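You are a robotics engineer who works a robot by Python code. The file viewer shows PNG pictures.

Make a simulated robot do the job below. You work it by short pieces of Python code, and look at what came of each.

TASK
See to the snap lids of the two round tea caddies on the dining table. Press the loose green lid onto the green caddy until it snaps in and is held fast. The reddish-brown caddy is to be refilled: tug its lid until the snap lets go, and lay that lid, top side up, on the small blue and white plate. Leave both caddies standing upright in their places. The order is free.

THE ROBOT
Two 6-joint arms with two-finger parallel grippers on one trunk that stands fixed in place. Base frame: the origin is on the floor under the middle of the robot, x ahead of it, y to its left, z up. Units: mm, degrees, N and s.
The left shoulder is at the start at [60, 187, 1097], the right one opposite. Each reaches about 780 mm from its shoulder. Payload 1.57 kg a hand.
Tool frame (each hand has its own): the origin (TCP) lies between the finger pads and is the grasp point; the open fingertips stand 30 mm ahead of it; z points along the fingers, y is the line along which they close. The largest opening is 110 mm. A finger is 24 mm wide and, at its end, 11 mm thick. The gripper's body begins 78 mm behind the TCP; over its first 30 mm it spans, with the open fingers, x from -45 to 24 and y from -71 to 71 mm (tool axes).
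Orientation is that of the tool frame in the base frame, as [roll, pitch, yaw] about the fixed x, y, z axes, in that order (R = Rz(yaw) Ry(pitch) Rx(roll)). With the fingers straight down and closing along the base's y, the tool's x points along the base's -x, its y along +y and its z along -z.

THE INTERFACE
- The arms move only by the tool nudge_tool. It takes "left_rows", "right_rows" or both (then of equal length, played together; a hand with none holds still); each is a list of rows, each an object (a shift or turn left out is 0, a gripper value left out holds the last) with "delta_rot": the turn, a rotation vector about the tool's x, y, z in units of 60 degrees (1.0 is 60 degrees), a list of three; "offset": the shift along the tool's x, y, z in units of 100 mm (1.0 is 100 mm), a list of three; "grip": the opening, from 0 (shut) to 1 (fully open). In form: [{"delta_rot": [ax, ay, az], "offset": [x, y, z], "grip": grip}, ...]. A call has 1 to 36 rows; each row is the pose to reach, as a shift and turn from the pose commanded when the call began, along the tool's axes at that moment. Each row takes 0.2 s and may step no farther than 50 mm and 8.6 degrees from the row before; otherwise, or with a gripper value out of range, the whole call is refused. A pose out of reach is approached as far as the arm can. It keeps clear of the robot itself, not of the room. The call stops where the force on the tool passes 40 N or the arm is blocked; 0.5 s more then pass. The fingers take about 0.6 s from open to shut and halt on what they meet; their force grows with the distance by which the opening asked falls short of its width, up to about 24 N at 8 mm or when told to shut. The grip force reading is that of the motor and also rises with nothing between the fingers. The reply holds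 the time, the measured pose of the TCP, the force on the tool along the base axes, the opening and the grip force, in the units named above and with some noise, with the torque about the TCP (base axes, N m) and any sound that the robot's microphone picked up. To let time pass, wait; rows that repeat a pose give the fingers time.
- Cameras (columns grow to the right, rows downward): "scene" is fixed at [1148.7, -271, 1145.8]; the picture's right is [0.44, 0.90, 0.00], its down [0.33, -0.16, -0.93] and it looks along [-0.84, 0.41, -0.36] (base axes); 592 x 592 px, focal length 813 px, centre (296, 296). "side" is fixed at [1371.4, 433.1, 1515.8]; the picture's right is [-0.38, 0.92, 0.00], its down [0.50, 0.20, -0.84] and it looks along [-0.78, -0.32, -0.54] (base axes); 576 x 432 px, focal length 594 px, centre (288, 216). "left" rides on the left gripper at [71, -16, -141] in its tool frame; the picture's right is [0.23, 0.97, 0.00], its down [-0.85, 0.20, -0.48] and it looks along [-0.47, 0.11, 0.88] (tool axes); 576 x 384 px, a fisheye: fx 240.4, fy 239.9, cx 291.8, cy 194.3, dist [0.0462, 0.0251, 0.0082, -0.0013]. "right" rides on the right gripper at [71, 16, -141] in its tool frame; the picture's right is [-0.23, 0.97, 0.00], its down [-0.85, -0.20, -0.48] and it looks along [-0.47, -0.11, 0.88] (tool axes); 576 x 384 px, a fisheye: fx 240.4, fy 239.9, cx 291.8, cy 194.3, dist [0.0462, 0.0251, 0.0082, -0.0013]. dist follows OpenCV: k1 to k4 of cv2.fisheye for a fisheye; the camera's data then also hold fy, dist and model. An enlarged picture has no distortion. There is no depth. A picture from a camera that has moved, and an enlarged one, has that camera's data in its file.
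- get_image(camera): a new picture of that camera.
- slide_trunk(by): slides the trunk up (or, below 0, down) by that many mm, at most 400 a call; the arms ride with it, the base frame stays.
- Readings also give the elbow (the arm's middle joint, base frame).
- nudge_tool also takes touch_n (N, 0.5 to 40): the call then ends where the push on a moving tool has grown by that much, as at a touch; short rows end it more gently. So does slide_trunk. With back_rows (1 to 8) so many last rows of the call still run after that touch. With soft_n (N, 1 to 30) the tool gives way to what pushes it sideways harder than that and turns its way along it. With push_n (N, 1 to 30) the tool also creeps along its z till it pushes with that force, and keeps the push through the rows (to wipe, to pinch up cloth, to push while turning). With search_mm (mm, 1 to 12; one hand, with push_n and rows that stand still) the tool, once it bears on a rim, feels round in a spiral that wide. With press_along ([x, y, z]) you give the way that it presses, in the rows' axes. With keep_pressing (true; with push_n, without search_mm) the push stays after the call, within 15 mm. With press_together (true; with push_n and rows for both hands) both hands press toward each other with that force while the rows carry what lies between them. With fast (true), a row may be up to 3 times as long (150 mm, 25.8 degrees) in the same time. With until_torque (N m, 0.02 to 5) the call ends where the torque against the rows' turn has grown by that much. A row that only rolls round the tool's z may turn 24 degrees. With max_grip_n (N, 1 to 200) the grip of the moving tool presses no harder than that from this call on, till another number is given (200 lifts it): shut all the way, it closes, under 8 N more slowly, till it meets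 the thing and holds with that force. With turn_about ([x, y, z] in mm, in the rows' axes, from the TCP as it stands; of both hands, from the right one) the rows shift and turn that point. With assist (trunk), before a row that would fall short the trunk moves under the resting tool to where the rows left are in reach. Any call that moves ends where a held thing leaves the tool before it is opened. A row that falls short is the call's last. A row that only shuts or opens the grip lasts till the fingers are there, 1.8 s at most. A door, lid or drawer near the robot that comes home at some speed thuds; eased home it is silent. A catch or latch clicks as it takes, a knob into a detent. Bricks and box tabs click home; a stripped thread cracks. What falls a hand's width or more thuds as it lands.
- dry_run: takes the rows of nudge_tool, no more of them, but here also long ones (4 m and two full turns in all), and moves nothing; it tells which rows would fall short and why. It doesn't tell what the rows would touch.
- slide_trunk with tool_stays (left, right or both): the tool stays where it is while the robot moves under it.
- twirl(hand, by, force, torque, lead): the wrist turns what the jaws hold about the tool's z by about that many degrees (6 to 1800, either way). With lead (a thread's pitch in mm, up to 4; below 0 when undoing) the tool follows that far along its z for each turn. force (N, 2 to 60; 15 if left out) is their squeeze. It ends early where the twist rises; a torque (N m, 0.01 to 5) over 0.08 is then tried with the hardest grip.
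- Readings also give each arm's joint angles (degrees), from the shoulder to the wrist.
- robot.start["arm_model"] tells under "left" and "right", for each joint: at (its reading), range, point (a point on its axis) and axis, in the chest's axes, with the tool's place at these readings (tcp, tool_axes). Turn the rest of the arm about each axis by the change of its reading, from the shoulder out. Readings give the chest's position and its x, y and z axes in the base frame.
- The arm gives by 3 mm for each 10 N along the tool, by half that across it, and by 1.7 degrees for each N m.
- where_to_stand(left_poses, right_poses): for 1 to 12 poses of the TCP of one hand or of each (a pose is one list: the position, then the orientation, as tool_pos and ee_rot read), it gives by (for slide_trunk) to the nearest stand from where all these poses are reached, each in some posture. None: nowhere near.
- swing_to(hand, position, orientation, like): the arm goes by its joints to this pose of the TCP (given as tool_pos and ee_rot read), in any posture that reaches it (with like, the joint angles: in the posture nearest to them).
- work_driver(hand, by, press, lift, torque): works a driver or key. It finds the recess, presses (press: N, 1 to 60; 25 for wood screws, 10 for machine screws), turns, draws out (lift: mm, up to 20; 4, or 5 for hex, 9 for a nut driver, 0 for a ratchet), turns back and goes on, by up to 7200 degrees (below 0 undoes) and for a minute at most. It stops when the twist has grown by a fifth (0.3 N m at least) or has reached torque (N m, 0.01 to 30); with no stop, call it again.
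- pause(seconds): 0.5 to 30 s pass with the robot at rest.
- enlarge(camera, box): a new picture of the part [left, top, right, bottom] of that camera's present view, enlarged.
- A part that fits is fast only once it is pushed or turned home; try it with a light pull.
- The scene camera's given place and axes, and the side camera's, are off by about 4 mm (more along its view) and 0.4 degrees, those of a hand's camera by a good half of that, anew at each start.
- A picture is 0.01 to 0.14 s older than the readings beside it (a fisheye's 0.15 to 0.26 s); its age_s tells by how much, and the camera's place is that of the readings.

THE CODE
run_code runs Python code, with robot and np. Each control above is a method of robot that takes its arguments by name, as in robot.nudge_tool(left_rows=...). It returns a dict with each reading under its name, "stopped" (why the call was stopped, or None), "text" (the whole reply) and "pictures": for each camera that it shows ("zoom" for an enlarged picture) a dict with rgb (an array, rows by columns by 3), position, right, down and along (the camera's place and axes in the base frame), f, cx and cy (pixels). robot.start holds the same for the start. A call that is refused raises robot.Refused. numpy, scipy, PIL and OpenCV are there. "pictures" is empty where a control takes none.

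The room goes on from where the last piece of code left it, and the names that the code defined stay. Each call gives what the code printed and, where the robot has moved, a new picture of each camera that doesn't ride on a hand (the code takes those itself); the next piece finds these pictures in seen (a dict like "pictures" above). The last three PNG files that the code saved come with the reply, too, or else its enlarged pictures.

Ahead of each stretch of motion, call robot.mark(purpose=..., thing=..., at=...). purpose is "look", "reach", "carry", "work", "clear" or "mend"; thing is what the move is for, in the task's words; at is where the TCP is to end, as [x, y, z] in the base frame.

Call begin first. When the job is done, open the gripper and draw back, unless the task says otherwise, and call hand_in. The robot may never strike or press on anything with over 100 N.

Request:
begin()

```text
The code runs in /workdir/runs/start0.
t: 0.0
left_tool_pos: [465.6, 313.4, 988.3]
left_ee_rot: [180.0, 0.0, -180.0]
left_wrist_force: [0.3, -0.3, 0.4]
left_wrist_torque: [-0.02, 0.01, -0.02]
left_finger_gap: 110.0
left_grip_force: 0.0
left_joint angles: [17.3, 33.1, 0.0, 84.2, 0.0, 62.6, -17.3]
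left_elbow: [237.3, 242.6, 1317.5]
right_tool_pos: [392.4, -105.2, 1056.7]
right_ee_rot: [180.0, -0.2, 180.0]
right_wrist_force: [0.2, -0.5, -0.2]
right_wrist_torque: [0.0, 0.02, -0.02]
right_finger_gap: 110.0
right_grip_force: 0.1
right_joint angles: [-13.8, 13.1, 0.0, 100.1, 0.0, 66.8, 13.8]
right_elbow: [153.6, -165.1, 1369.3]
trunk travel left (down, up): [-625.0, 365.0]
chest position: [2.0, 0.7, 1097.1]
chest axes: [[1.0, 0.0, -0.0013], [0.0, 1.0, -0.0006], [0.0013, 0.0006, 1.0]]
at 0 s; pictures: scene, side
```

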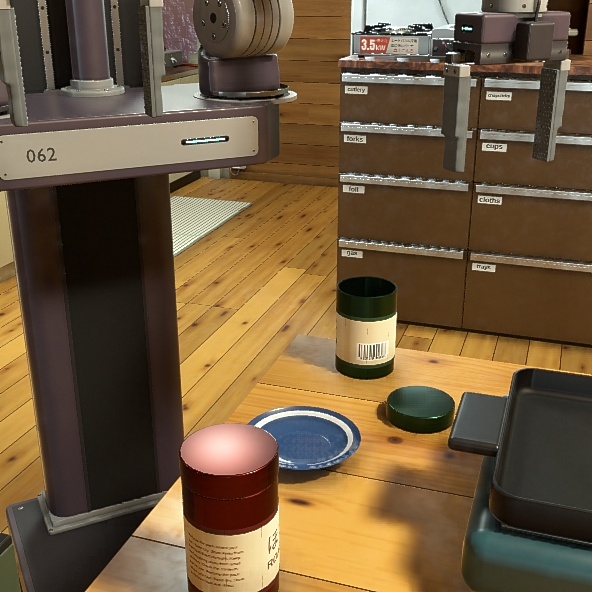

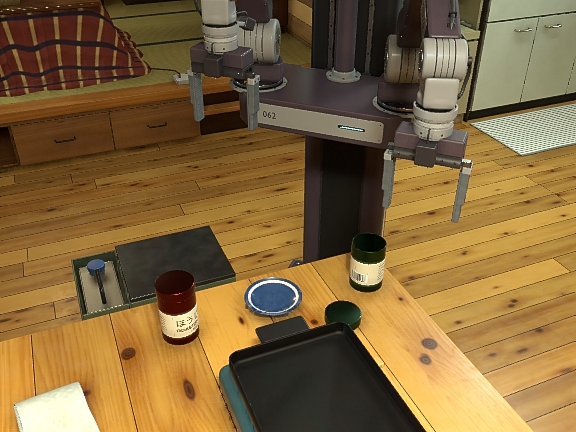

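```python
from PIL import Image
import json
print(robot.start.keys())
print(robot.start['text'])
print(json.dumps(robot.start['arm_model'],default=str))
for k,p in robot.start['pictures'].items():
    print(k,{a:b for a,b in p.items() if a!='rgb'})
L=robot.get_image(camera='left'); R=robot.get_image(camera='right')
pl=L['pictures']['left']; pr=R['pictures']['right']
print({a:b for a,b in pl.items() if a!='rgb'});print({a:b for a,b in pr.items() if a!='rgb'})
Image.fromarray(pl['rgb']).resize((1152,768),Image.LANCZOS).save('l.png');Image.fromarray(pr['rgb']).resize((1152,768),Image.LANCZOS).save('r.png')
```

```text
dict_keys(['stopped', 'text', 't', 'left_tool_pos', 'left_ee_rot', 'left_wrist_force', 'left_wrist_torque', 'left_finger_gap', 'left_grip_force', 'left_joint angles', 'left_elbow', 'right_tool_pos', 'right_ee_rot', 'right_wrist_force', 'right_wrist_torque', 'right_finger_gap', 'right_grip_force', 'right_joint angles', 'right_elbow', 'trunk travel left (down, up)', 'chest position', 'chest axes', 'pictures', 'arm_model'])
t: 0.0
left_tool_pos: [465.6, 313.4, 988.3]
left_ee_rot: [180.0, 0.0, -180.0]
left_wrist_force: [0.3, -0.3, 0.4]
left_wrist_torque: [-0.02, 0.01, -0.02]
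left_finger_gap: 110.0
left_grip_force: 0.0
left_joint angles: [17.3, 33.1, 0.0, 84.2, 0.0, 62.6, -17.3]
left_elbow: [237.3, 242.6, 1317.5]
right_tool_pos: [392.4, -105.2, 1056.7]
right_ee_rot: [180.0, -0.2, 180.0]
right_wrist_force: [0.2, -0.5, -0.2]
right_wrist_torque: [0.0, 0.02, -0.02]
right_finger_gap: 110.0
right_grip_force: 0.1
right_joint angles: [-13.8, 13.1, 0.0, 100.1, 0.0, 66.8, 13.8]
right_elbow: [153.6, -165.1, 1369.3]
trunk travel left (down, up): [-625.0, 365.0]
chest position: [2.0, 0.7, 1097.1]
chest axes: [[1.0, 0.0, -0.0013], [0.0, 1.0, -0.0006], [0.0013, 0.0006, 1.0]]
{"left": {"at": [17.33, 33.15, 0.0, 84.21, 0.0, 62.63, -17.34], "range": [[-129.0, 129.0], [-18.0, 155.0], [0.0, 0.0], [2.0, 147.0], [-164.0, 164.0], [-55.0, 115.0], [-172.0, 172.0]], "point": [[58.7, 186.8, -99.5], [58.6, 186.7, 0.5], [103.2, 200.7, 72.3], [234.1, 241.5, 221.7], [317.0, 267.4, 214.5], [462.0, 312.6, 136.2], [462.1, 312.7, 66.2]], "axis": [[-0.0013, -0.0006, 1.0], [-0.298, 0.9546, 0.0002], [0.0, 0.0, 0.0], [-0.298, 0.9546, 0.0002], [-0.8484, -0.2649, 0.4582], [-0.298, 0.9546, 0.0001], [-0.0016, -0.0006, 1.0]], "slides": [false, false, false, false, false, false, false], "tcp": [462.3, 312.8, -106.8], "tool_axes": [[-1.0, 0.0, -0.0016], [0.0, 1.0, 0.0006], [0.0016, 0.0006, -1.0]]}, "right": {"at": [-13.85, 13.1, 0.0, 100.06, -0.01, 66.83, 13.84], "range": [[-129.0, 129.0], [-18.0, 155.0], [0.0, 0.0], [2.0, 147.0], [-164.0, 164.0], [-55.0, 115.0], [-172.0, 172.0]], "point": [[58.7, -187.9, -99.7], [58.6, -188.0, 0.3], [77.4, -183.4, 83.8], [152.7, -164.9, 271.1], [237.3, -144.0, 270.3], [389.9, -106.4, 203.3], [390.0, -106.4, 133.3]], "axis": [[0.0013, 0.0006, -1.0], [-0.2393, 0.9709, 0.0002], [0.0, 0.0, 0.0], [-0.2393, 0.9709, 0.0002], [0.8932, 0.2202, -0.3921], [-0.2393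, 0.9709, 0.0002], [0.0015, 0.0005, -1.0]], "slides": [false, false, false, false, false, false, false], "tcp": [390.3, -106.3, -39.7], "tool_axes": [[-1.0, -0.0001, -0.0015], [-0.0001, 1.0, 0.0005], [0.0015, 0.0005, -1.0]]}}
scene {'position': array([1148.7, -271. , 1145.8]), 'right': array([0.4434, 0.8963, 0.    ]), 'down': array([ 0.3251, -0.1608, -0.9319]), 'along': array([-0.8353,  0.4132, -0.3627]), 'f': 813.3, 'cx': 296.0, 'cy': 296.0, 'age_s': 0.078}
right {'position': array([ 323. ,  -88.7, 1196.6]), 'right': array([ 2.281e-01,  9.737e-01, -5.000e-04]), 'down': array([ 0.8547, -0.1999,  0.4792]), 'along': array([ 0.4665, -0.1097, -0.8777]), 'f': 240.4, 'cx': 291.8, 'cy': 194.3, 'fy': 239.9, 'dist': array([ 0.0462,  0.0251,  0.0082, -0.0013]), 'model': 'fisheye', 'age_s': 0.158}
left {'position': array([ 394.6,  298.4, 1129. ]), 'right': array([-0.2266,  0.974 , -0.0028]), 'down': array([0.8562, 0.2005, 0.4763]), 'along': array([ 0.4644,  0.1056, -0.8793]), 'f': 240.4, 'cx': 291.8, 'cy': 194.3, 'fy': 239.9, 'dist': array([ 0.0462,  0.0251,  0.0082, -0.0013]), 'model': 'fisheye', 'age_s': 0.222}
side {'position': array([1371.4,  433.1, 1515.8]), 'right': array([-0.3808,  0.9247,  0.    ]), 'down': array([ 0.4968,  0.2046, -0.8434]), 'along': array([-0.7798, -0.3212, -0.5373]), 'f': 593.5, 'cx': 288.0, 'cy': 216.0, 'age_s': 0.04}
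{'position': array([ 394.6,  298.4, 1129. ]), 'right': array([-0.2266,  0.974 , -0.0028]), 'down': array([0.8562, 0.2005, 0.4763]), 'along': array([ 0.4644,  0.1056, -0.8793]), 'f': 240.4, 'cx': 291.8, 'cy': 194.3, 'fy': 239.9, 'dist': array([ 0.0462,  0.0251,  0.0082, -0.0013]), 'model': 'fisheye', 'age_s': 0.222}
{'position': array([ 323. ,  -88.7, 1196.6]), 'right': array([ 2.281e-01,  9.737e-01, -5.000e-04]), 'down': array([ 0.8547, -0.1999,  0.4792]), 'along': array([ 0.4665, -0.1097, -0.8777]), 'f': 240.4, 'cx': 291.8, 'cy': 194.3, 'fy': 239.9, 'dist': array([ 0.0462,  0.0251,  0.0082, -0.0013]), 'model': 'fisheye', 'age_s': 0.158}
at 0 s; pictures: l.png, r.png
```

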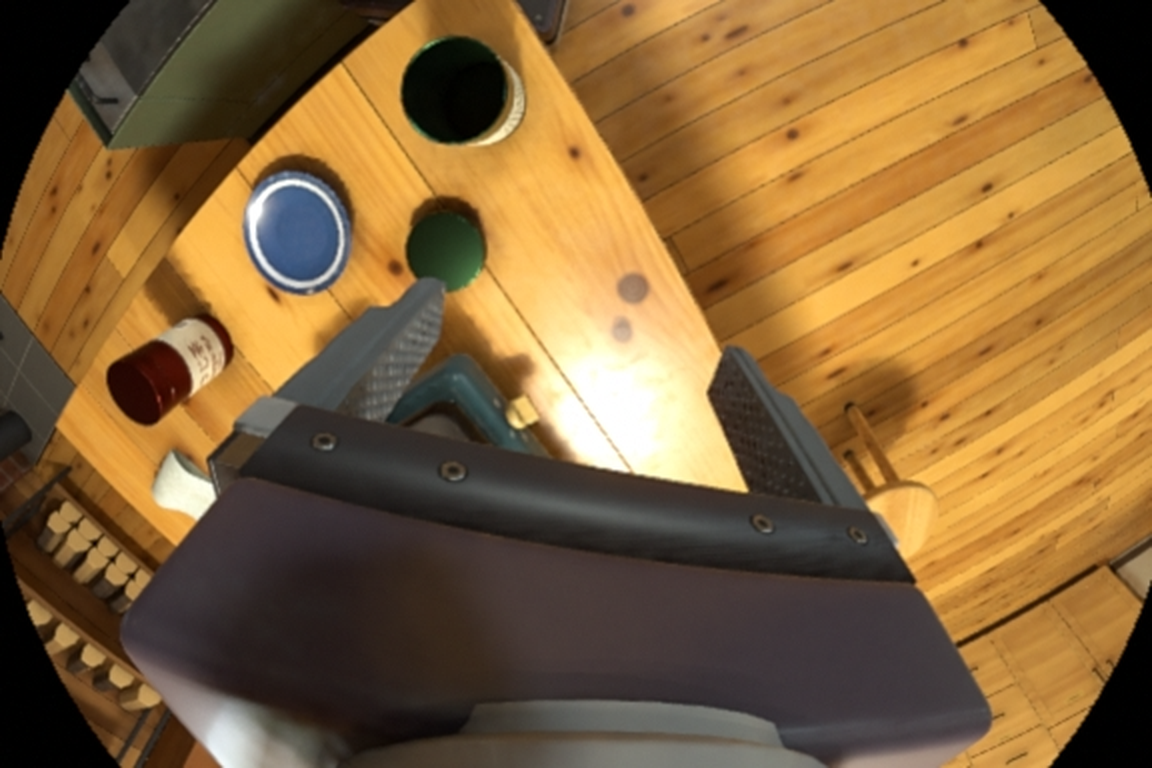

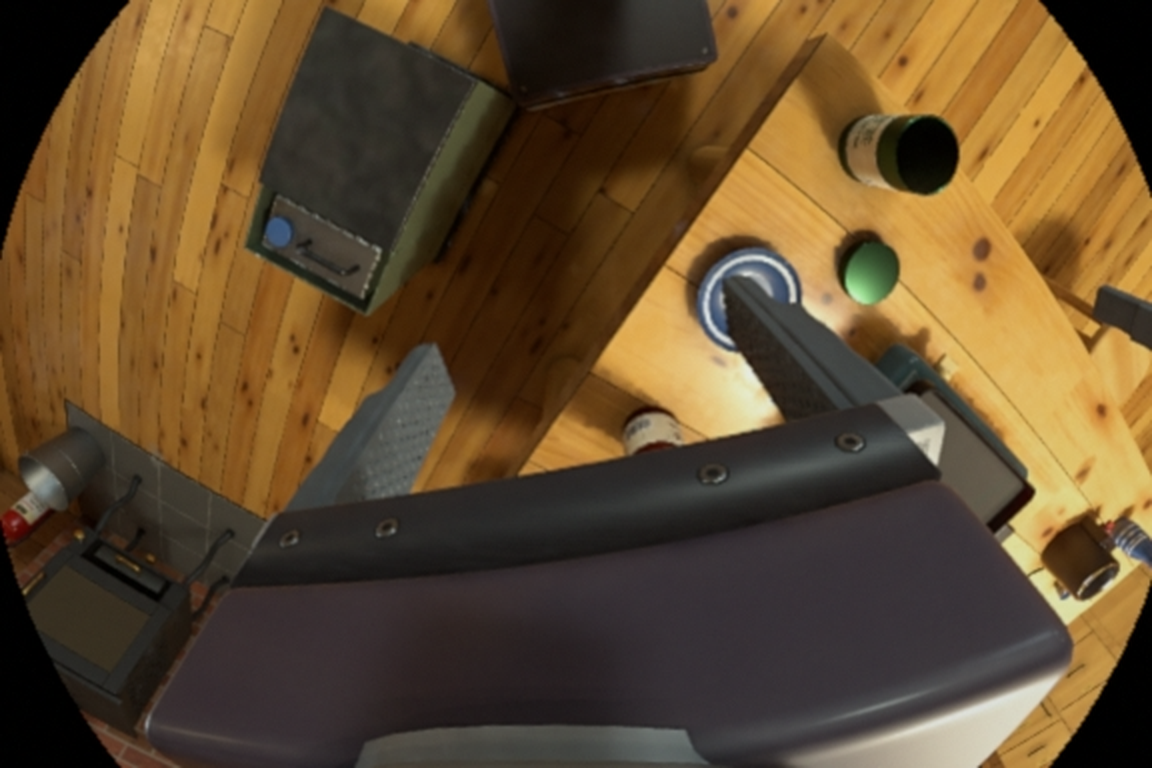

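```python
Z={}
def zoom(name,cam,box,save=True):
    r=robot.enlarge(camera=cam,box=box); p=r['pictures']['zoom']; Z[name]=p
    print(name,p['rgb'].shape,{a:(np.round(b,4).tolist() if a!='model' else b) for a,b in p.items() if a!='rgb'})
    if save: Image.fromarray(p['rgb']).save(name+'.png')
    return p
zoom('sc_g','scene',[310,265,430,385]);zoom('sc_gl','scene',[365,355,475,465]);zoom('sc_r','scene',[140,412,320,592])
```

```text
sc_g (592, 592, 3) {'position': [1148.7, -271.0, 1145.8], 'right': [0.4434, 0.8963, 0.0], 'down': [0.3251, -0.1608, -0.9319], 'along': [-0.8353, 0.4132, -0.3627], 'f': 4012.0, 'cx': -69.1, 'cy': 152.9, 'age_s': 0.078}
sc_gl (592, 592, 3) {'position': [1148.7, -271.0, 1145.8], 'right': [0.4434, 0.8963, 0.0], 'down': [0.3251, -0.1608, -0.9319], 'along': [-0.8353, 0.4132, -0.3627], 'f': 4376.8, 'cx': -371.3, 'cy': -317.5, 'age_s': 0.078}
sc_r (592, 592, 3) {'position': [1148.7, -271.0, 1145.8], 'right': [0.4434, 0.8963, 0.0], 'down': [0.3251, -0.1608, -0.9319], 'along': [-0.8353, 0.4132, -0.3627], 'f': 2674.7, 'cx': 513.1, 'cy': -381.5, 'age_s': 0.078}
at 0 s; pictures: sc_g.png, sc_gl.png, sc_r.png
```

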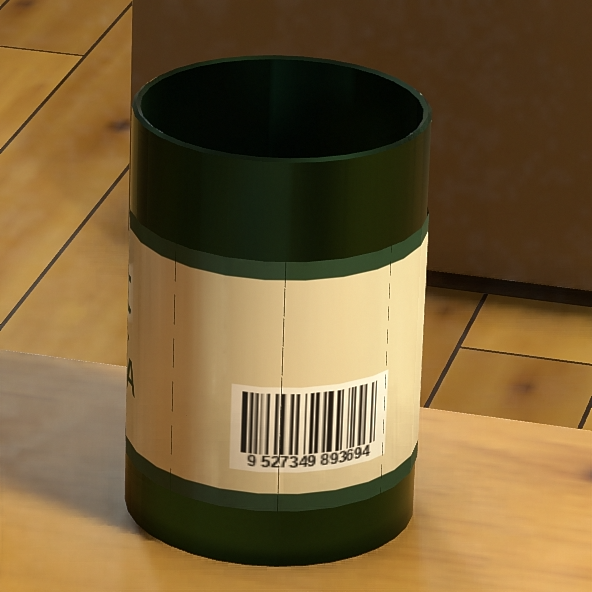

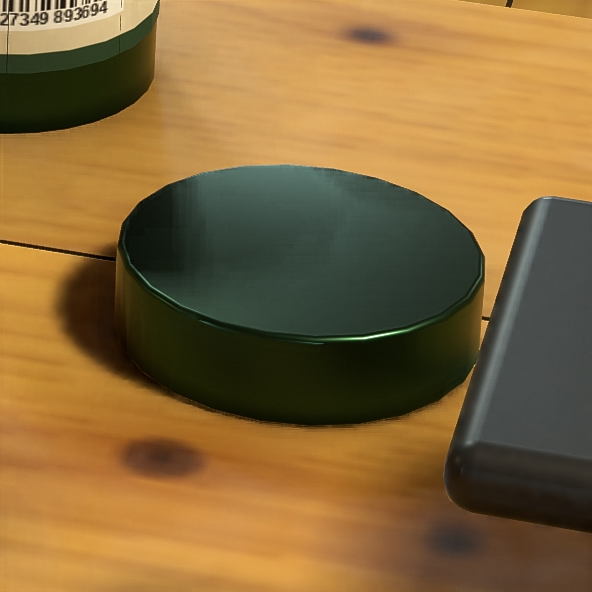

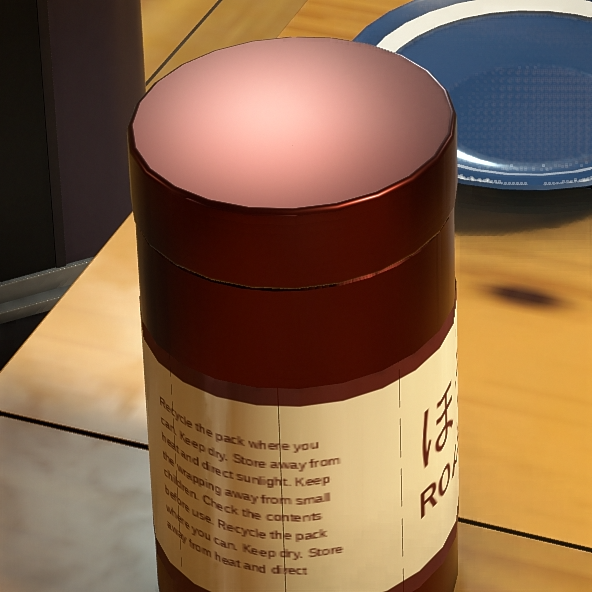

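```python
zoom('si_g','side',[310,225,422,337]);zoom('si_r','side',[128,258,228,358]);zoom('si_p','side',[225,250,325,350])
```

```text
si_g (432, 576, 3) {'position': [1371.4, 433.1, 1515.8], 'right': [-0.3808, 0.9247, 0.0], 'down': [0.4968, 0.2046, -0.8434], 'along': [-0.7798, -0.3212, -0.5373], 'f': 2289.0, 'cx': -12.9, 'cy': -34.7, 'age_s': 0.04}
si_r (432, 576, 3) {'position': [1371.4, 433.1, 1515.8], 'right': [-0.3808, 0.9247, 0.0], 'down': [0.4968, 0.2046, -0.8434], 'along': [-0.7798, -0.3212, -0.5373], 'f': 2563.7, 'cx': 763.2, 'cy': -181.4, 'age_s': 0.04}
si_p (432, 576, 3) {'position': [1371.4, 433.1, 1515.8], 'right': [-0.3808, 0.9247, 0.0], 'down': [0.4968, 0.2046, -0.8434], 'along': [-0.7798, -0.3212, -0.5373], 'f': 2563.7, 'cx': 344.2, 'cy': -146.9, 'age_s': 0.04}
at 0 s; pictures: si_g.png, si_r.png, si_p.png
```

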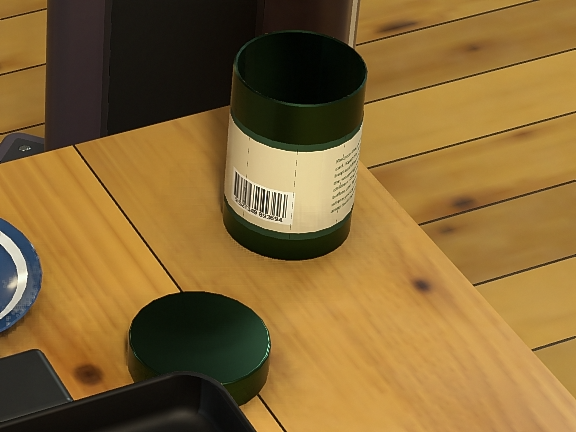

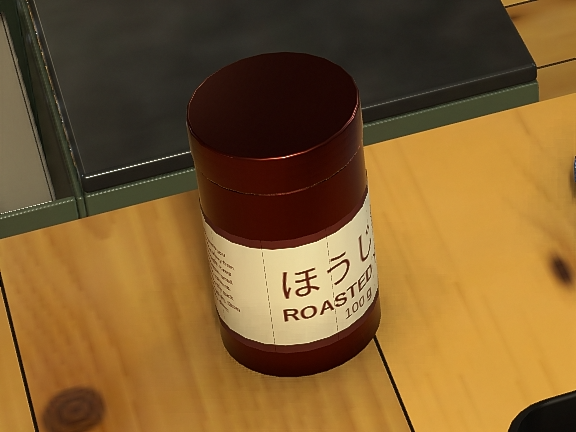

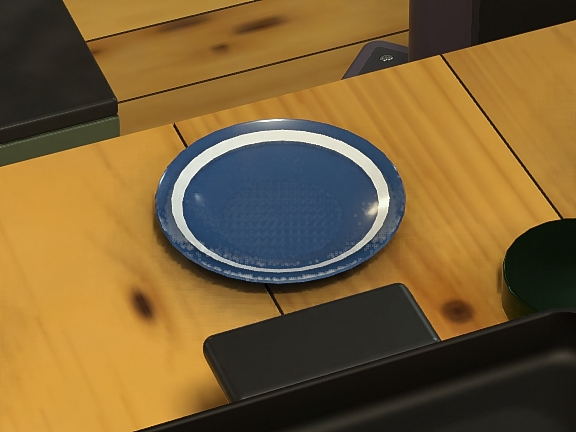

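```python
zoom('l_g','left',[190,5,275,90]);zoom('l_gl','left',[183,85,263,165]);zoom('l_r','left',[43,145,128,225])
```

```text
l_g (576, 576, 3) {'position': [394.6, 298.4, 1129.0], 'right': [-0.2266, 0.974, -0.0028], 'down': [0.8562, 0.2005, 0.4763], 'along': [0.4644, 0.1056, -0.8793], 'f': 1048.4, 'cx': 610.4, 'cy': 1058.0, 'age_s': 0.222}
l_gl (576, 576, 3) {'position': [394.6, 298.4, 1129.0], 'right': [-0.2266, 0.974, -0.0028], 'down': [0.8562, 0.2005, 0.4763], 'along': [0.4644, 0.1056, -0.8793], 'f': 1469.3, 'cx': 752.5, 'cy': 756.5, 'age_s': 0.222}
l_r (576, 576, 3) {'position': [394.6, 298.4, 1129.0], 'right': [-0.2266, 0.974, -0.0028], 'down': [0.8562, 0.2005, 0.4763], 'along': [0.4644, 0.1056, -0.8793], 'f': 838.9, 'cx': 1232.7, 'cy': 334.7, 'age_s': 0.222}
at 0 s; pictures: l_g.png, l_gl.png, l_r.png
```

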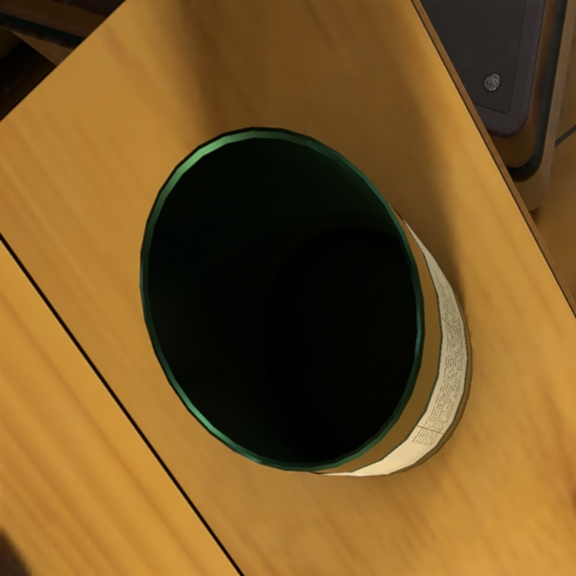

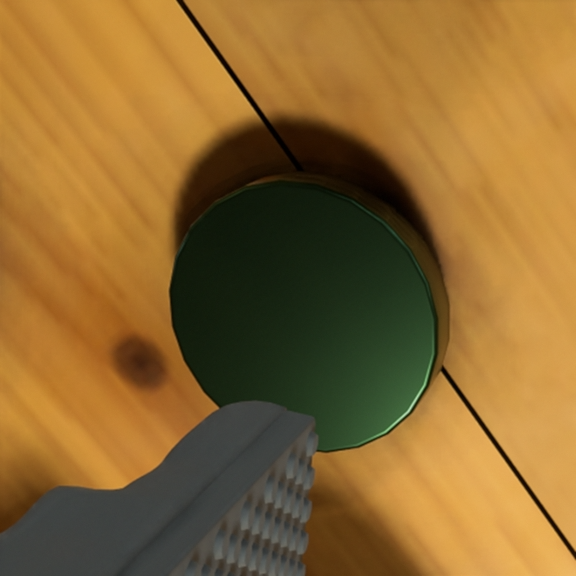

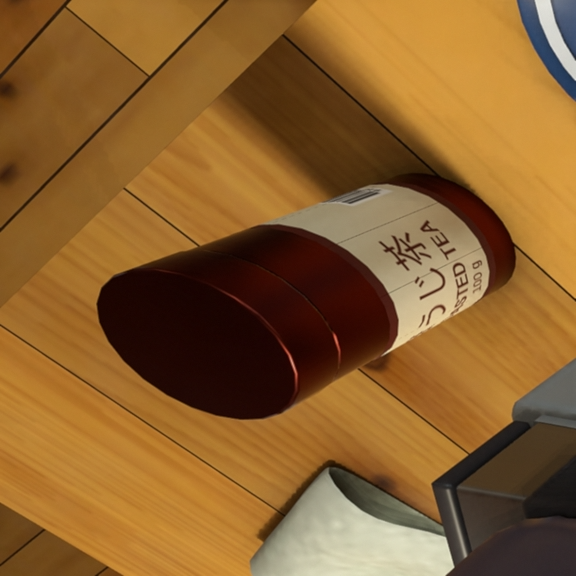

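```python
zoom('r_g','right',[410,40,490,120]);zoom('r_gl','right',[395,95,475,175]);zoom('l_p','left',[108,75,190,157])
```

```text
r_g (576, 576, 3) {'position': [323.0, -88.7, 1196.6], 'right': [0.2281, 0.9737, -0.0005], 'down': [0.8547, -0.1999, 0.4792], 'along': [0.4665, -0.1097, -0.8777], 'f': 930.2, 'cx': -505.7, 'cy': 868.9, 'age_s': 0.158}
r_gl (576, 576, 3) {'position': [323.0, -88.7, 1196.6], 'right': [0.2281, 0.9737, -0.0005], 'down': [0.8547, -0.1999, 0.4792], 'along': [0.4665, -0.1097, -0.8777], 'f': 1140.3, 'cx': -517.8, 'cy': 633.3, 'age_s': 0.158}
l_p (576, 576, 3) {'position': [394.6, 298.4, 1129.0], 'right': [-0.2266, 0.974, -0.0028], 'down': [0.8562, 0.2005, 0.4763], 'along': [0.4644, 0.1056, -0.8793], 'f': 1070.4, 'cx': 1057.0, 'cy': 719.8, 'age_s': 0.222}
at 0 s; pictures: r_g.png, r_gl.png, l_p.png
```

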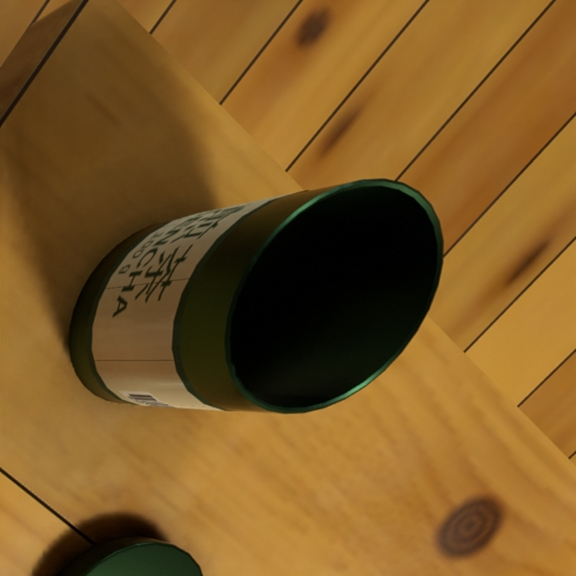

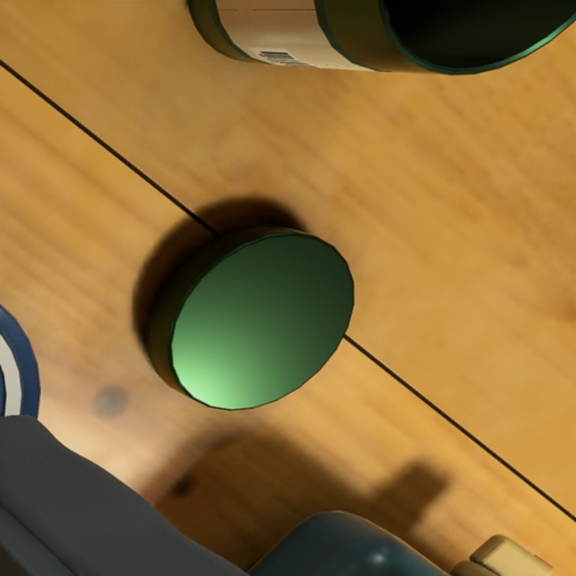

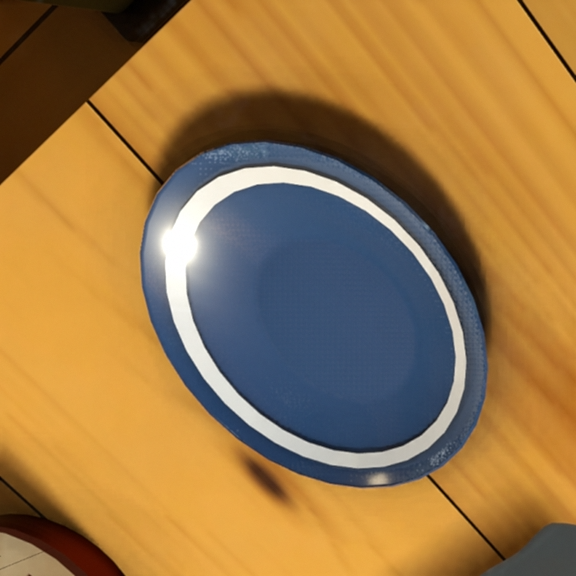

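```python
import cv2
from scipy.optimize import least_squares
from scipy.spatial.transform import Rotation as Rot
def camR(p): return np.array([p['right'],p['down'],p['along']],float)
def proj(p,P):
    P=np.atleast_2d(P); c=(P-p['position'])@camR(p).T
    if p.get('model')=='fisheye':
        r=np.hypot(c[:,0],c[:,1]); th=np.arctan2(r,c[:,2]); k=p['dist']
        td=th*(1+k[0]*th**2+k[1]*th**4+k[2]*th**6+k[3]*th**8)
        return np.c_[p['f']*td*c[:,0]/r+p['cx'],p['fy']*td*c[:,1]/r+p['cy']]
    return np.c_[p['f']*c[:,0]/c[:,2]+p['cx'],p['f']*c[:,1]/c[:,2]+p['cy']]
def ray(p,uv):
    uv=np.atleast_2d(np.array(uv,float))
    if p.get('model')=='fisheye':
        K=np.array([[p['f'],0,p['cx']],[0,p['fy'],p['cy']],[0,0,1.]])
        n=cv2.fisheye.undistortPoints(uv[:,None,:],K,np.array(p['dist'],float))[:,0]
    else: n=np.c_[(uv[:,0]-p['cx'])/p['f'],(uv[:,1]-p['cy'])/p['f']]
    d=np.c_[n,np.ones(len(n))]@camR(p); return d/np.linalg.norm(d,axis=1)[:,None]
def hit(p,uv,z):
    d=ray(p,uv); t=(z-p['position'][2])/d[:,2]; return p['position']+d*t[:,None]
def tri(obs):
    A=np.zeros((3,3));b=np.zeros(3)
    for p,uv in obs:
        d=ray(p,uv)[0];M=np.eye(3)-np.outer(d,d);A+=M;b+=M@p['position']
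    X=np.linalg.solve(A,b)
    return X,[np.round(proj(p,X)[0]-uv,1) for p,uv in obs]
def circ(c,r,n=180):
    a=np.linspace(0,2*np.pi,n,endpoint=False);return np.c_[c[0]+r*np.cos(a),c[1]+r*np.sin(a),np.full(n,c[2])]
pts={
'g_top':{'sc_g':[(132,106),(431,110),(280,55),(282,163),(180,68),(380,70),(180,147),(385,148)],
 'si_g':[(233,65),(368,71),(300,31),(300,108)],
 'l_g':[(141,280),(250,127),(424,330),(310,472),(181,163),(360,169),(184,407),(395,417)],
 'r_g':[(385,179),(443,255),(290,413),(227,345),(300,207),(390,364)]},
'g_bot':{'sc_g':[(125,505),(413,515),(275,566),(180,551),(370,551)],'si_g':[(290,260),(240,244),(340,243)],'l_g':[(472,365),(440,444)],'r_g':[(69,340),(83,290),(85,388)]},
'gl_top':{'sc_gl':[(118,243),(485,265),(290,165),(310,342),(180,180),(420,188),(180,312),(430,325)],
 'si_g':[(128,338),(271,342),(196,291)],
 'l_gl':[(170,295),(290,180),(437,335),(330,451),(200,216),(390,225),(405,421)],
 'r_gl':[(171,345),(290,231),(354,290),(232,410),(210,267),(315,373)]},
'gl_bot':{'sc_gl':[(310,425),(200,405),(420,408),(128,360)],'l_gl':[(449,320),(400,212)],'r_gl':[(146,335),(163,283)]},
'r_top':{'sc_r':[(128,130),(457,115),(295,37),(290,214),(190,60),(400,57),(180,195),(410,187)],
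 'si_r':[(187,118),(360,96),(285,52),(262,161)],
 'l_r':[(97,305),(150,268),(298,380),(245,419),(140,378),(250,308)]},
'r_seam':{'sc_r':[(280,289),(180,264),(400,262)],'si_r':[(270,195),(220,186),(330,177)],'l_r':[(340,355),(295,291),(240,259)]},
'r_bot':{'si_r':[(290,376),(240,362),(360,353)],'l_r':[(516,255),(480,199),(440,177)]},
'p_rim':{'si_p':[(154,205),(406,200),(280,119),(280,283)],'l_p':[(141,255),(250,142),(487,370),(375,487),(395,195),(215,420)]},
}
def fitc(d,x0):
    def f(x):
        out=[]
        for k,uv in d.items():
            H=hit(Z[k],uv,x[2]); out+=list(np.hypot(H[:,0]-x[0],H[:,1]-x[1])-x[3])
        return np.array(out)
    s=least_squares(f,x0);return s.x,s.fun
for k,d in pts.items():
    x,res=fitc(d,[450,100,800,35]);print(k,x.round(1),res.round(1))
```

```text
g_top [373.8 206.9 805.2  36. ] [ 0.2 -0.3  0.   2.  -0.9  0.3  2.  -0.3  2.3 -1.6  3.2 -2.4 -1.5 -1.2
  0.3  0.7 -1.7 -0.4 -0.1 -0.1  0.7  1.6 -0.8 -2.5 -0.2  0.7]
g_bot [373.9 206.2 699.6  34.5] [ 1.2  2.2  1.2  1.7  1.6 -4.  -0.9 -3.6  2.1  1.1 -1.2 -1.2 -0.1]
gl_top [508.  197.5 719.2  36.9] [ 0.  -0.5 -1.3  1.5 -1.2  0.9  1.4  0.8  1.7 -1.7  4.4 -0.8  0.2 -0.6
 -1.4 -0.3  0.3 -0.5 -3.5  0.7  1.8 -0.7 -1.9  0.8]
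gl_bot [507.  198.3 697.5  34.5] [-0.4  0.5 -0.1  1.9  0.1  0.1 -0.7 -1.4]
r_top [660.7 -86.  823.2  36.8] [-1.1  1.2 -1.1  1.3 -1.4 -1.   0.3  2.9 -0.9  0.7  4.4 -4.1 -1.  -0.7
  0.2 -0.4  0.6  0. ]
r_seam [660.5 -86.6 801.7  32.8] [ 1.2  0.2  2.9 -3.3 -1.7 -1.6  2.8 -0.7  0.2]
r_bot [-317592.6   45504.4     670.1  321499.5] [  8.3  13.  -19.7  21.4  -8.6 -14.5]
p_rim [513.2  48.8 721.9  59.5] [ 2.4 -1.6  1.6 -0.7 -1.9 -1.1  1.6  0.   0.4 -0.8]
at 0 s; pictures: none, as the robot has not moved
```

```python
zoom('sc_p','scene',[240,375,370,505]);zoom('sc_lf','scene',[425,30,595,200]);zoom('si_gr','side',[200,290,440,432])
```

```text
sc_p (592, 592, 3) {'position': [1148.7, -271.0, 1145.8], 'right': [0.4434, 0.8963, 0.0], 'down': [0.3251, -0.1608, -0.9319], 'along': [-0.8353, 0.4132, -0.3627], 'f': 3703.4, 'cx': 255.0, 'cy': -359.8, 'age_s': 0.078}
Traceback (most recent call last):
  File "code7", line 1, in <module>
    zoom('sc_p','scene',[240,375,370,505]);zoom('sc_lf','scene',[425,30,595,200]);zoom('si_gr','side',[200,290,440,432])
                                           ~~~~^^^^^^^^^^^^^^^^^^^^^^^^^^^^^^^^^^
  File "code2", line 4, in zoom
    r=robot.enlarge(camera=cam,box=box); p=r['pictures']['zoom']; Z[name]=p
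Refused: 595 is not a number from 0 to 592
at 0 s; pictures: sc_p.png
```

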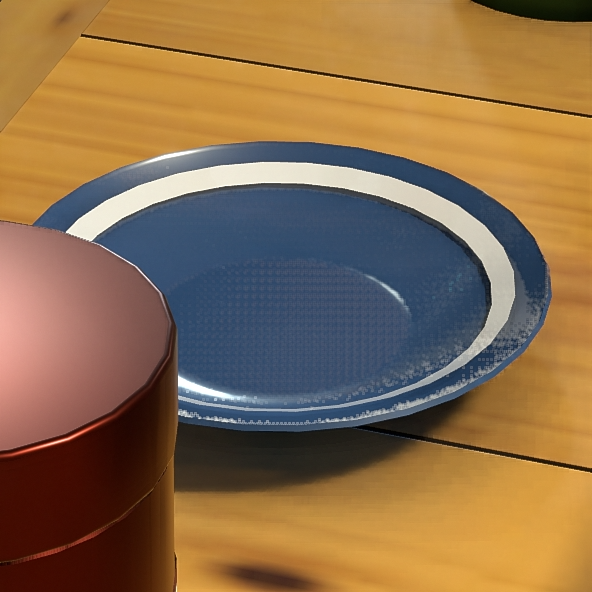

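```python
zoom('si_lf','side',[340,70,540,230]);zoom('si_rf','side',[140,0,320,140]);zoom('sc_gr','scene',[380,350,592,592])
```

```text
si_lf (432, 576, 3) {'position': [1371.4, 433.1, 1515.8], 'right': [-0.3808, 0.9247, 0.0], 'down': [0.4968, 0.2046, -0.8434], 'along': [-0.7798, -0.3212, -0.5373], 'f': 1602.3, 'cx': -122.4, 'cy': 394.2, 'age_s': 0.04}
si_rf (432, 576, 3) {'position': [1371.4, 433.1, 1515.8], 'right': [-0.3808, 0.9247, 0.0], 'down': [0.4968, 0.2046, -0.8434], 'along': [-0.7798, -0.3212, -0.5373], 'f': 1831.2, 'cx': 467.0, 'cy': 666.5, 'age_s': 0.04}
sc_gr (592, 592, 3) {'position': [1148.7, -271.0, 1145.8], 'right': [0.4434, 0.8963, 0.0], 'down': [0.3251, -0.1608, -0.9319], 'along': [-0.8353, 0.4132, -0.3627], 'f': 1989.4, 'cx': -132.1, 'cy': -132.1, 'age_s': 0.078}
at 0 s; pictures: si_lf.png, si_rf.png, sc_gr.png
```

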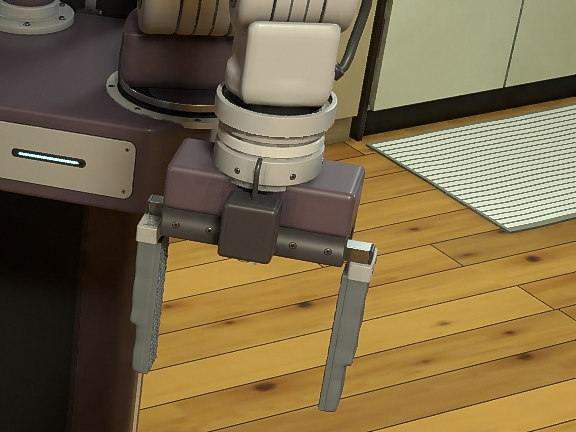

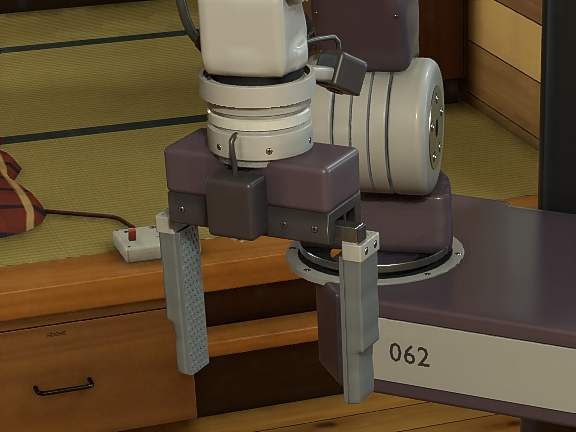

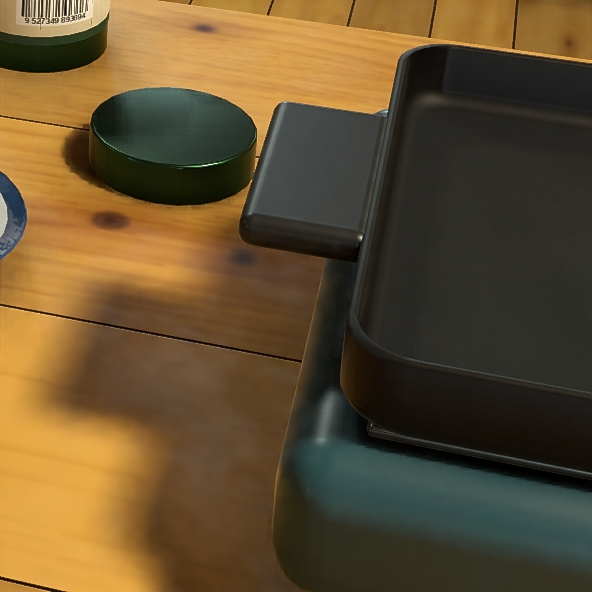

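```python
zoom('si_gr','side',[200,290,400,432]);zoom('sc_lf','scene',[422,30,592,200]);zoom('sc_gl2','scene',[380,395,440,445])
```

```text
si_gr (432, 576, 3) {'position': [1371.4, 433.1, 1515.8], 'right': [-0.3808, 0.9247, 0.0], 'down': [0.4968, 0.2046, -0.8434], 'along': [-0.7798, -0.3212, -0.5373], 'f': 1709.2, 'cx': 253.4, 'cy': -190.1, 'age_s': 0.04}
sc_lf (592, 592, 3) {'position': [1148.7, -271.0, 1145.8], 'right': [0.4434, 0.8963, 0.0], 'down': [0.3251, -0.1608, -0.9319], 'along': [-0.8353, 0.4132, -0.3627], 'f': 2832.0, 'cx': -438.8, 'cy': 926.3, 'age_s': 0.078}
sc_gl2 (592, 592, 3) {'position': [1148.7, -271.0, 1145.8], 'right': [0.4434, 0.8963, 0.0], 'down': [0.3251, -0.1608, -0.9319], 'along': [-0.8353, 0.4132, -0.3627], 'f': 8024.1, 'cx': -828.8, 'cy': -927.5, 'age_s': 0.078}
at 0 s; pictures: si_gr.png, sc_lf.png, sc_gl2.png
```

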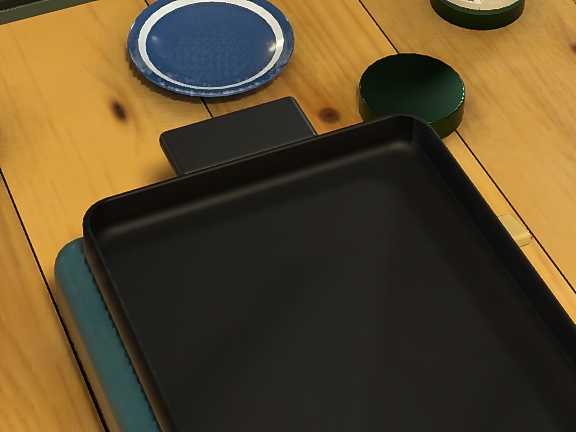

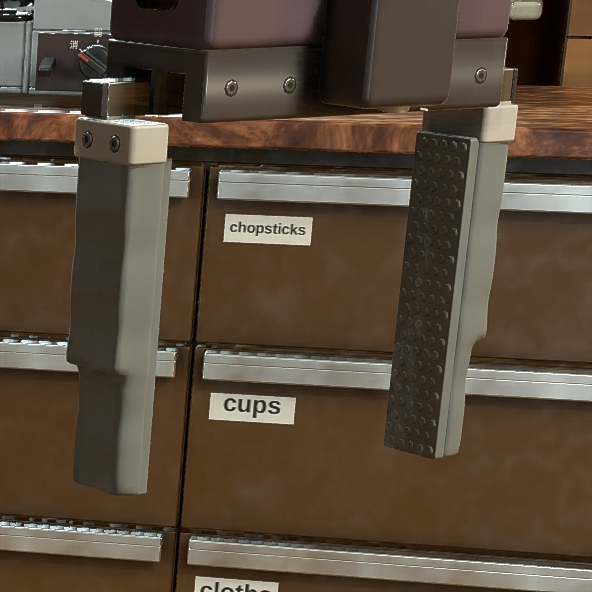

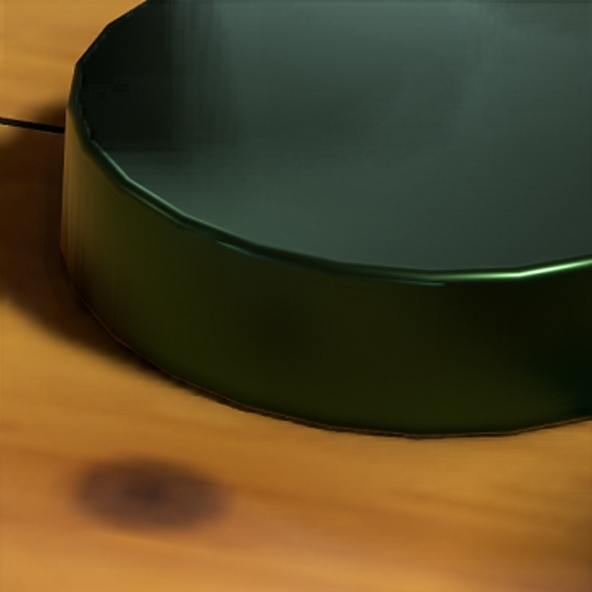

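```python
def camof(k): return {'sc':'scene','si':'side','l':'left','r':'right'}[k.split('_')[0]]
feat={
'knot1':{'sc_gl':(163,458),'si_g':(87,374),'l_gl':(139,361),'r_gl':(110,402),'si_p':(457,312),'sc_gl2':(148,494)},
'knot2':{'sc_r':(526,295),'si_p':(142,304),'l_p':(267,479),'si_r':(561,269)},
'knot3':{'sc_gl':(369,36),'si_g':(422,285)},
'pl1':{'sc_p':(82,36),'si_p':(442,55),'si_g':(74,146)},
'pl2':{'si_p':(174,124),'l_p':(88,101)},
'corner':{'r_g':(95,-8)},
}
feat.pop('corner')
for k,d in feat.items():
    print(k,tri([(Z[a],np.array(b)) for a,b in d.items()]))
cams=['scene','side','left','right']
def adj(p,c):
    q=dict(p); R=Rot.from_rotvec(np.radians(c[3:])).as_matrix()
    q['position']=p['position']+c[:3]
    for a in('right','down','along'): q[a]=R@p[a]
    return q
pts['p_rim']['sc_p']=[(551,283),(275,141),(300,431),(100,178),(450,170),(470,388)]
# known fingertip corners
TL=np.array(robot.start['left_tool_pos']);TR=np.array(robot.start['right_tool_pos'])
known=[('sc_lf',(385,446),TL+[-12,55,-30]),('sc_lf',(436,457),TL+[12,55,-30]),('sc_lf',(146,493),TL+[12,-55,-30])]
for k,uv,P in known: print(k,uv,proj(Z[k],P))
def unpack(x):
    C={c:x[6*i:6*i+6] for i,c in enumerate(cams)}; y=x[24:]
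    zt=y[0]
    g=y[1:5]; gl=y[5:9]; r=y[9:13]; p=y[13:17]; rs=y[17]; rr=y[18]
    cs={'g_top':g,'g_bot':[g[0],g[1],zt,g[3]],'gl_top':gl,'gl_bot':[gl[0],gl[1],zt,gl[3]],'r_top':r,'r_seam':[r[0],r[1],rs,r[3]],'r_bot':[r[0],r[1],zt,rr],'p_rim':p}
    F={k:np.r_[y[19+2*i:21+2*i],zt] for i,k in enumerate(feat)}
    return C,cs,F
def resid(x,verbose=False):
    C,cs,F=unpack(x);out=[]
    for c in cams:
        s=(4,.4) if c in('scene','side') else (2.3,.23)
        out+=list(C[c][:3]/s[0]*1.5)+list(C[c][3:]/s[1]*1.5)
    for k,d in pts.items():
        c=cs[k]
        for a,uv in d.items():
            p=adj(Z[a],C[camof(a)]); H=hit(p,uv,c[2]); e=np.hypot(H[:,0]-c[0],H[:,1]-c[1])-c[3]
            out+=list(e/0.7)
            if verbose: print(k,a,e.round(1))
    for k,d in feat.items():
        for a,uv in d.items():
            p=adj(Z[a],C[camof(a)]); H=hit(p,uv,F[k][2])[0]; out+=list((H-F[k])[:2]/1.0)
            if verbose: print(k,a,(H-F[k]).round(1))
    return np.array(out)
x0=np.r_[np.zeros(24),699,373.8,206.9,805,36,508,197.5,719,37,660.7,-86,823,37,513,49,720,60,803,36]
for k,d in feat.items(): x0=np.r_[x0,tri([(Z[a],np.array(b)) for a,b in d.items()])[0][:2]]
s=least_squares(resid,x0,loss='soft_l1');C,cs,F=unpack(s.x);resid(s.x,True)
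print({k:np.round(v,2) for k,v in C.items()});print({k:np.round(v,1) for k,v in cs.items()})
```

```text
knot1 (array([535.56293213, 146.28491455, 701.02685984]), [array([-5.8, -9.4]), array([2.9, 4.4]), array([-4. ,  3.3]), array([-5.2,  0.8]), array([2.3, 3.8]), array([ -7.8, -17.1])])
knot2 (array([586.25642947,   9.45140479, 700.86124569]), [array([-5.8, -8.1]), array([1.7, 4.2]), array([-6.5,  0.2]), array([1.7, 4.7])])
knot3 (array([402.69656537, 288.5940981 , 702.7606912 ]), [array([-3.9, -7. ]), array([-0.2,  3.5])])
pl1 (array([355.28565495,  69.99446853, 701.82764318]), [array([-4.2, -8.2]), array([-0.4,  2.6]), array([0.1, 1.9])])
pl2 (array([459.40047231, -34.7868065 , 701.00246233]), [array([1.8, 2.2]), array([-5.6, -1.6])])
sc_lf (385, 446) [[383.00154128 448.3306972 ]]
sc_lf (436, 457) [[435.21152755 462.34815326]]
sc_lf (146, 493) [[152.56904507 496.57929882]]
g_top sc_g [-0.4  0.1  0.9  0.4 -0.3  1.1  0.4 -1. ]
g_top si_g [ 0.   0.6 -0.5  0.9]
g_top l_g [-0.6 -0.2  0.   0.4 -0.6  0.1  0.2 -0.6]
g_top r_g [ 0.2 -0.  -0.3 -0.7  0.5 -0.4]
g_bot sc_g [0.1 0.3 0.2 0.8 0.3]
g_bot si_g [-0.4 -0.4 -1.3]
g_bot l_g [ 0. -1.]
g_bot r_g [ 0.3 -0.1  0.6]
gl_top sc_gl [ 0.2 -0.2 -0.1  0.3 -0.1  1.8  0.5  0.2]
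gl_top si_g [0.4 0.3 0.2]
gl_top l_gl [-0.2  0.1 -0.2 -0.2 -0.1  0.2  0.4]
gl_top r_gl [-0.8  0.1 -0.1  0.4 -0.6 -0.2]
gl_bot sc_gl [-0.5 -0.  -0.7  0.5]
gl_bot l_gl [-0.3 -0.3]
gl_bot r_gl [-0.  -0.1]
r_top sc_r [ 0.  -0.   0.1 -0.2  0.4 -1.  -0.1  1.1]
r_top si_r [-0.3  0.1  0.1  0.1]
r_top l_r [-0.2  0.1 -0.3 -0.9  0.8  0.1]
r_seam sc_r [ 0.3 -0.5  0.1]
r_seam si_r [ 0.4  0.1 -0.1]
r_seam l_r [ 0.5 -0.7 -0.3]
r_bot si_r [-0.5 -0.2  0.3]
r_bot l_r [ 0.1 -0.2  0.4]
p_rim si_p [ 0.6 -0.1 -0.2  0.2]
p_rim l_p [-0.2 -0.2  0.1 -0.7 -0.   0. ]
p_rim sc_p [-0.5  0.4  0.6 -0.2  1.1 -0.3]
knot1 sc_gl [0.3 0.2 0. ]
knot1 si_g [-0.2 -0.4  0. ]
knot1 l_gl [-0.7  0.2  0. ]
knot1 r_gl [ 0.1 -0.2  0. ]
knot1 si_p [0.4 0.3 0. ]
knot1 sc_gl2 [ 0.1 -0.   0. ]
knot2 sc_r [0.  0.7 0. ]
knot2 si_p [ 0.1 -0.6  0. ]
knot2 l_p [0.2 0.8 0. ]
knot2 si_r [-0.2 -0.8  0. ]
knot3 sc_gl [ 0.7 -0.4  0. ]
knot3 si_g [-0.7  0.4  0. ]
pl1 sc_p [ 0.1 -0.2  0. ]
pl1 si_p [-0.3  0.1  0. ]
pl1 si_g [0.2 0.  0. ]
pl2 si_p [0.3 0.3 0. ]
pl2 l_p [-0.3 -0.3  0. ]
{'scene': array([-4.99,  2.89,  0.29, -0.26, -0.08, -0.13]), 'side': array([ 1.55,  0.91,  2.  ,  0.05, -0.18, -0.11]), 'left': array([-0.19, -0.22,  0.4 ,  0.08,  0.02,  0.09]), 'right': array([ 0.56, -0.8 , -1.35, -0.06,  0.12, -0.12])}
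{'g_top': array([374. , 207.1, 803.6,  35.9]), 'g_bot': array([374. , 207.1, 698.9,  35.9]), 'gl_top': array([507.6, 197.7, 717.8,  36.5]), 'gl_bot': array([507.6, 197.7, 698.9,  36.5]), 'r_top': array([660.9, -83.9, 823.8,  36.6]), 'r_seam': array([660.9, -83.9, 805.4,  36.6]), 'r_bot': array([660.9, -83.9, 698.9,  35.5]), 'p_rim': array([514.4,  49.4, 719.4,  59.8])}
at 0 s; pictures: none, as the robot has not moved
```

```python
A=lambda k: adj(Z[k],C[camof(k)])
Z['si_0']=robot.start['pictures']['side'];Z['sc_0']=robot.start['pictures']['scene'];Z['l_0']=pl;Z['r_0']=pr
def T(d): 
    X,e=tri([(A(k),np.array(v,float)) for k,v in d.items()]);return X.round(1),e
print('handle',T({'sc_gr':(280,103),'si_gr':(292,97)}),T({'sc_gr':(243,220),'si_gr':(160,133)}))
print('pan corners',T({'sc_gr':(405,50),'si_gr':(415,117)}),T({'sc_gr':(360,345),'si_gr':(86,209)}))
print('bin',T({'si_0':(235,275),'r_0':(237,41)}),T({'si_0':(82,319),'r_0':(182,155)}),T({'si_0':(209,226),'r_0':(163,4)}),T({'si_0':(72,260),'r_0':(123,122)}))
print('table corner',hit(A('r_0'),[(412,18)],699),hit(A('sc_0'),[(296,336)],699), 'edge',hit(A('si_0'),[(0,341),(100,316),(200,290),(480,375)],699))
def fitc2(d,x0):
    def f(x):
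        out=[]
        for k,uv in d.items():
            H=hit(A(k),uv,x[0]); out+=list(np.hypot(H[:,0]-514.4,H[:,1]-49.4)-x[1])
        return np.array(out)
    s=least_squares(f,x0);return s.x.round(1),s.fun.round(1)
print('white out',fitc2({'sc_p':[(515,280),(280,162),(290,412)],'si_p':[(171,203),(390,198),(280,129),(280,273)],'l_p':[(165,270),(260,166),(467,365),(360,468)]},[715,50]))
print('white in',fitc2({'sc_p':[(491,290),(280,183),(290,408)],'si_p':[(183,205),(378,200),(280,144),(280,269)],'l_p':[(186,280),(265,183),(455,360),(360,452)]},[715,50]))
print('well',fitc2({'sc_p':[(410,320),(290,258)],'si_p':[(218,220),(343,215),(280,180)],'l_p':[(258,295),(315,240),(416,345),(365,400)]},[705,30]))
print('label green',[ (z,proj(A('sc_g'),[[374+35.9*.85,207.1-35.9*.527,z]]).round()) for z in (712,717,770,775,780)])
print('label red',[ (z,proj(A('sc_r'),[[660.9+35.5*.934,-83.9-35.5*.358,z]]).round()) for z in (770,775,780,785)])
zoom('si_bin','side',[50,200,260,345]);zoom('r_r','right',[290,180,370,260])
```

```text
handle (array([629.9, 155.2, 797.9]), [array([-0. ,  0.1]), array([-0.1,  0. ])]) (array([690.7,  93.6, 798.7]), [array([-0.3, -0.4]), array([-0.1,  0.3])])
pan corners (array([612.8, 229.5, 794.1]), [array([1.3, 2.3]), array([ 0. , -1.6])]) (array([764.4,  81.3, 800. ]), [array([-0.6, -1. ]), array([-0.2,  0.7])])
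bin (array([ 188. , -219.1,  454. ]), [array([-0.9, -0. ]), array([ 0.7, -0.6])]) (array([ 483.6, -527.7,  429.6]), [array([-0.6, -0.3]), array([ 0.4, -0.3])]) (array([   5.4, -401.4,  464.9]), [array([-0.5, -0.1]), array([ 0.4, -0.3])]) (array([ 298.5, -704.1,  444.8]), [array([0.7, 0.5]), array([-0.6,  0.4])])
table corner [[252.60033711 171.0357498  699.        ]] [[255.07118425 172.16512064 699.        ]] edge [[ 814.00190683 -393.9842327   699.        ]
 [ 683.01173008 -260.02737571  699.        ]
 [ 534.77151756 -113.03787795  699.        ]
 [ 552.28666873  471.42315472  699.        ]]
white out (array([718.5,  52.1]), array([-0.6, -0.4, -0.1,  0.2, -0. ,  0.7,  0.1,  0.1,  0.2,  0.1, -0.4]))
white in (array([715.6,  46.5]), array([-0.1,  0.6, -0.3,  0.3, -0. , -1.8, -0.1,  0.8,  0.8,  0.1, -0.2]))
well (array([706.5,  28.8]), array([ 0. ,  0.3,  1.5,  0.9, -0.6, -0.4, -0.5, -0.9, -0.4]))
label green [(712, array([[267., 517.]])), (717, array([[268., 498.]])), (770, array([[274., 295.]])), (775, array([[275., 276.]])), (780, array([[275., 256.]]))]
label red [(770, array([[305., 421.]])), (775, array([[304., 402.]])), (780, array([[303., 383.]])), (785, array([[303., 364.]]))]
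si_bin (432, 576, 3) {'position': [1371.4, 433.1, 1515.8], 'right': [-0.3808, 0.9247, 0.0], 'down': [0.4968, 0.2046, -0.8434], 'along': [-0.7798, -0.3212, -0.5373], 'f': 1627.8, 'cx': 652.8, 'cy': 61.0, 'age_s': 0.04}
r_r (576, 576, 3) {'position': [323.0, -88.7, 1196.6], 'right': [0.2281, 0.9737, -0.0005], 'down': [0.8547, -0.1999, 0.4792], 'along': [0.4665, -0.1097, -0.8777], 'f': 1642.5, 'cx': 12.8, 'cy': 101.2, 'age_s': 0.158}
at 0 s; pictures: si_bin.png, r_r.png
```

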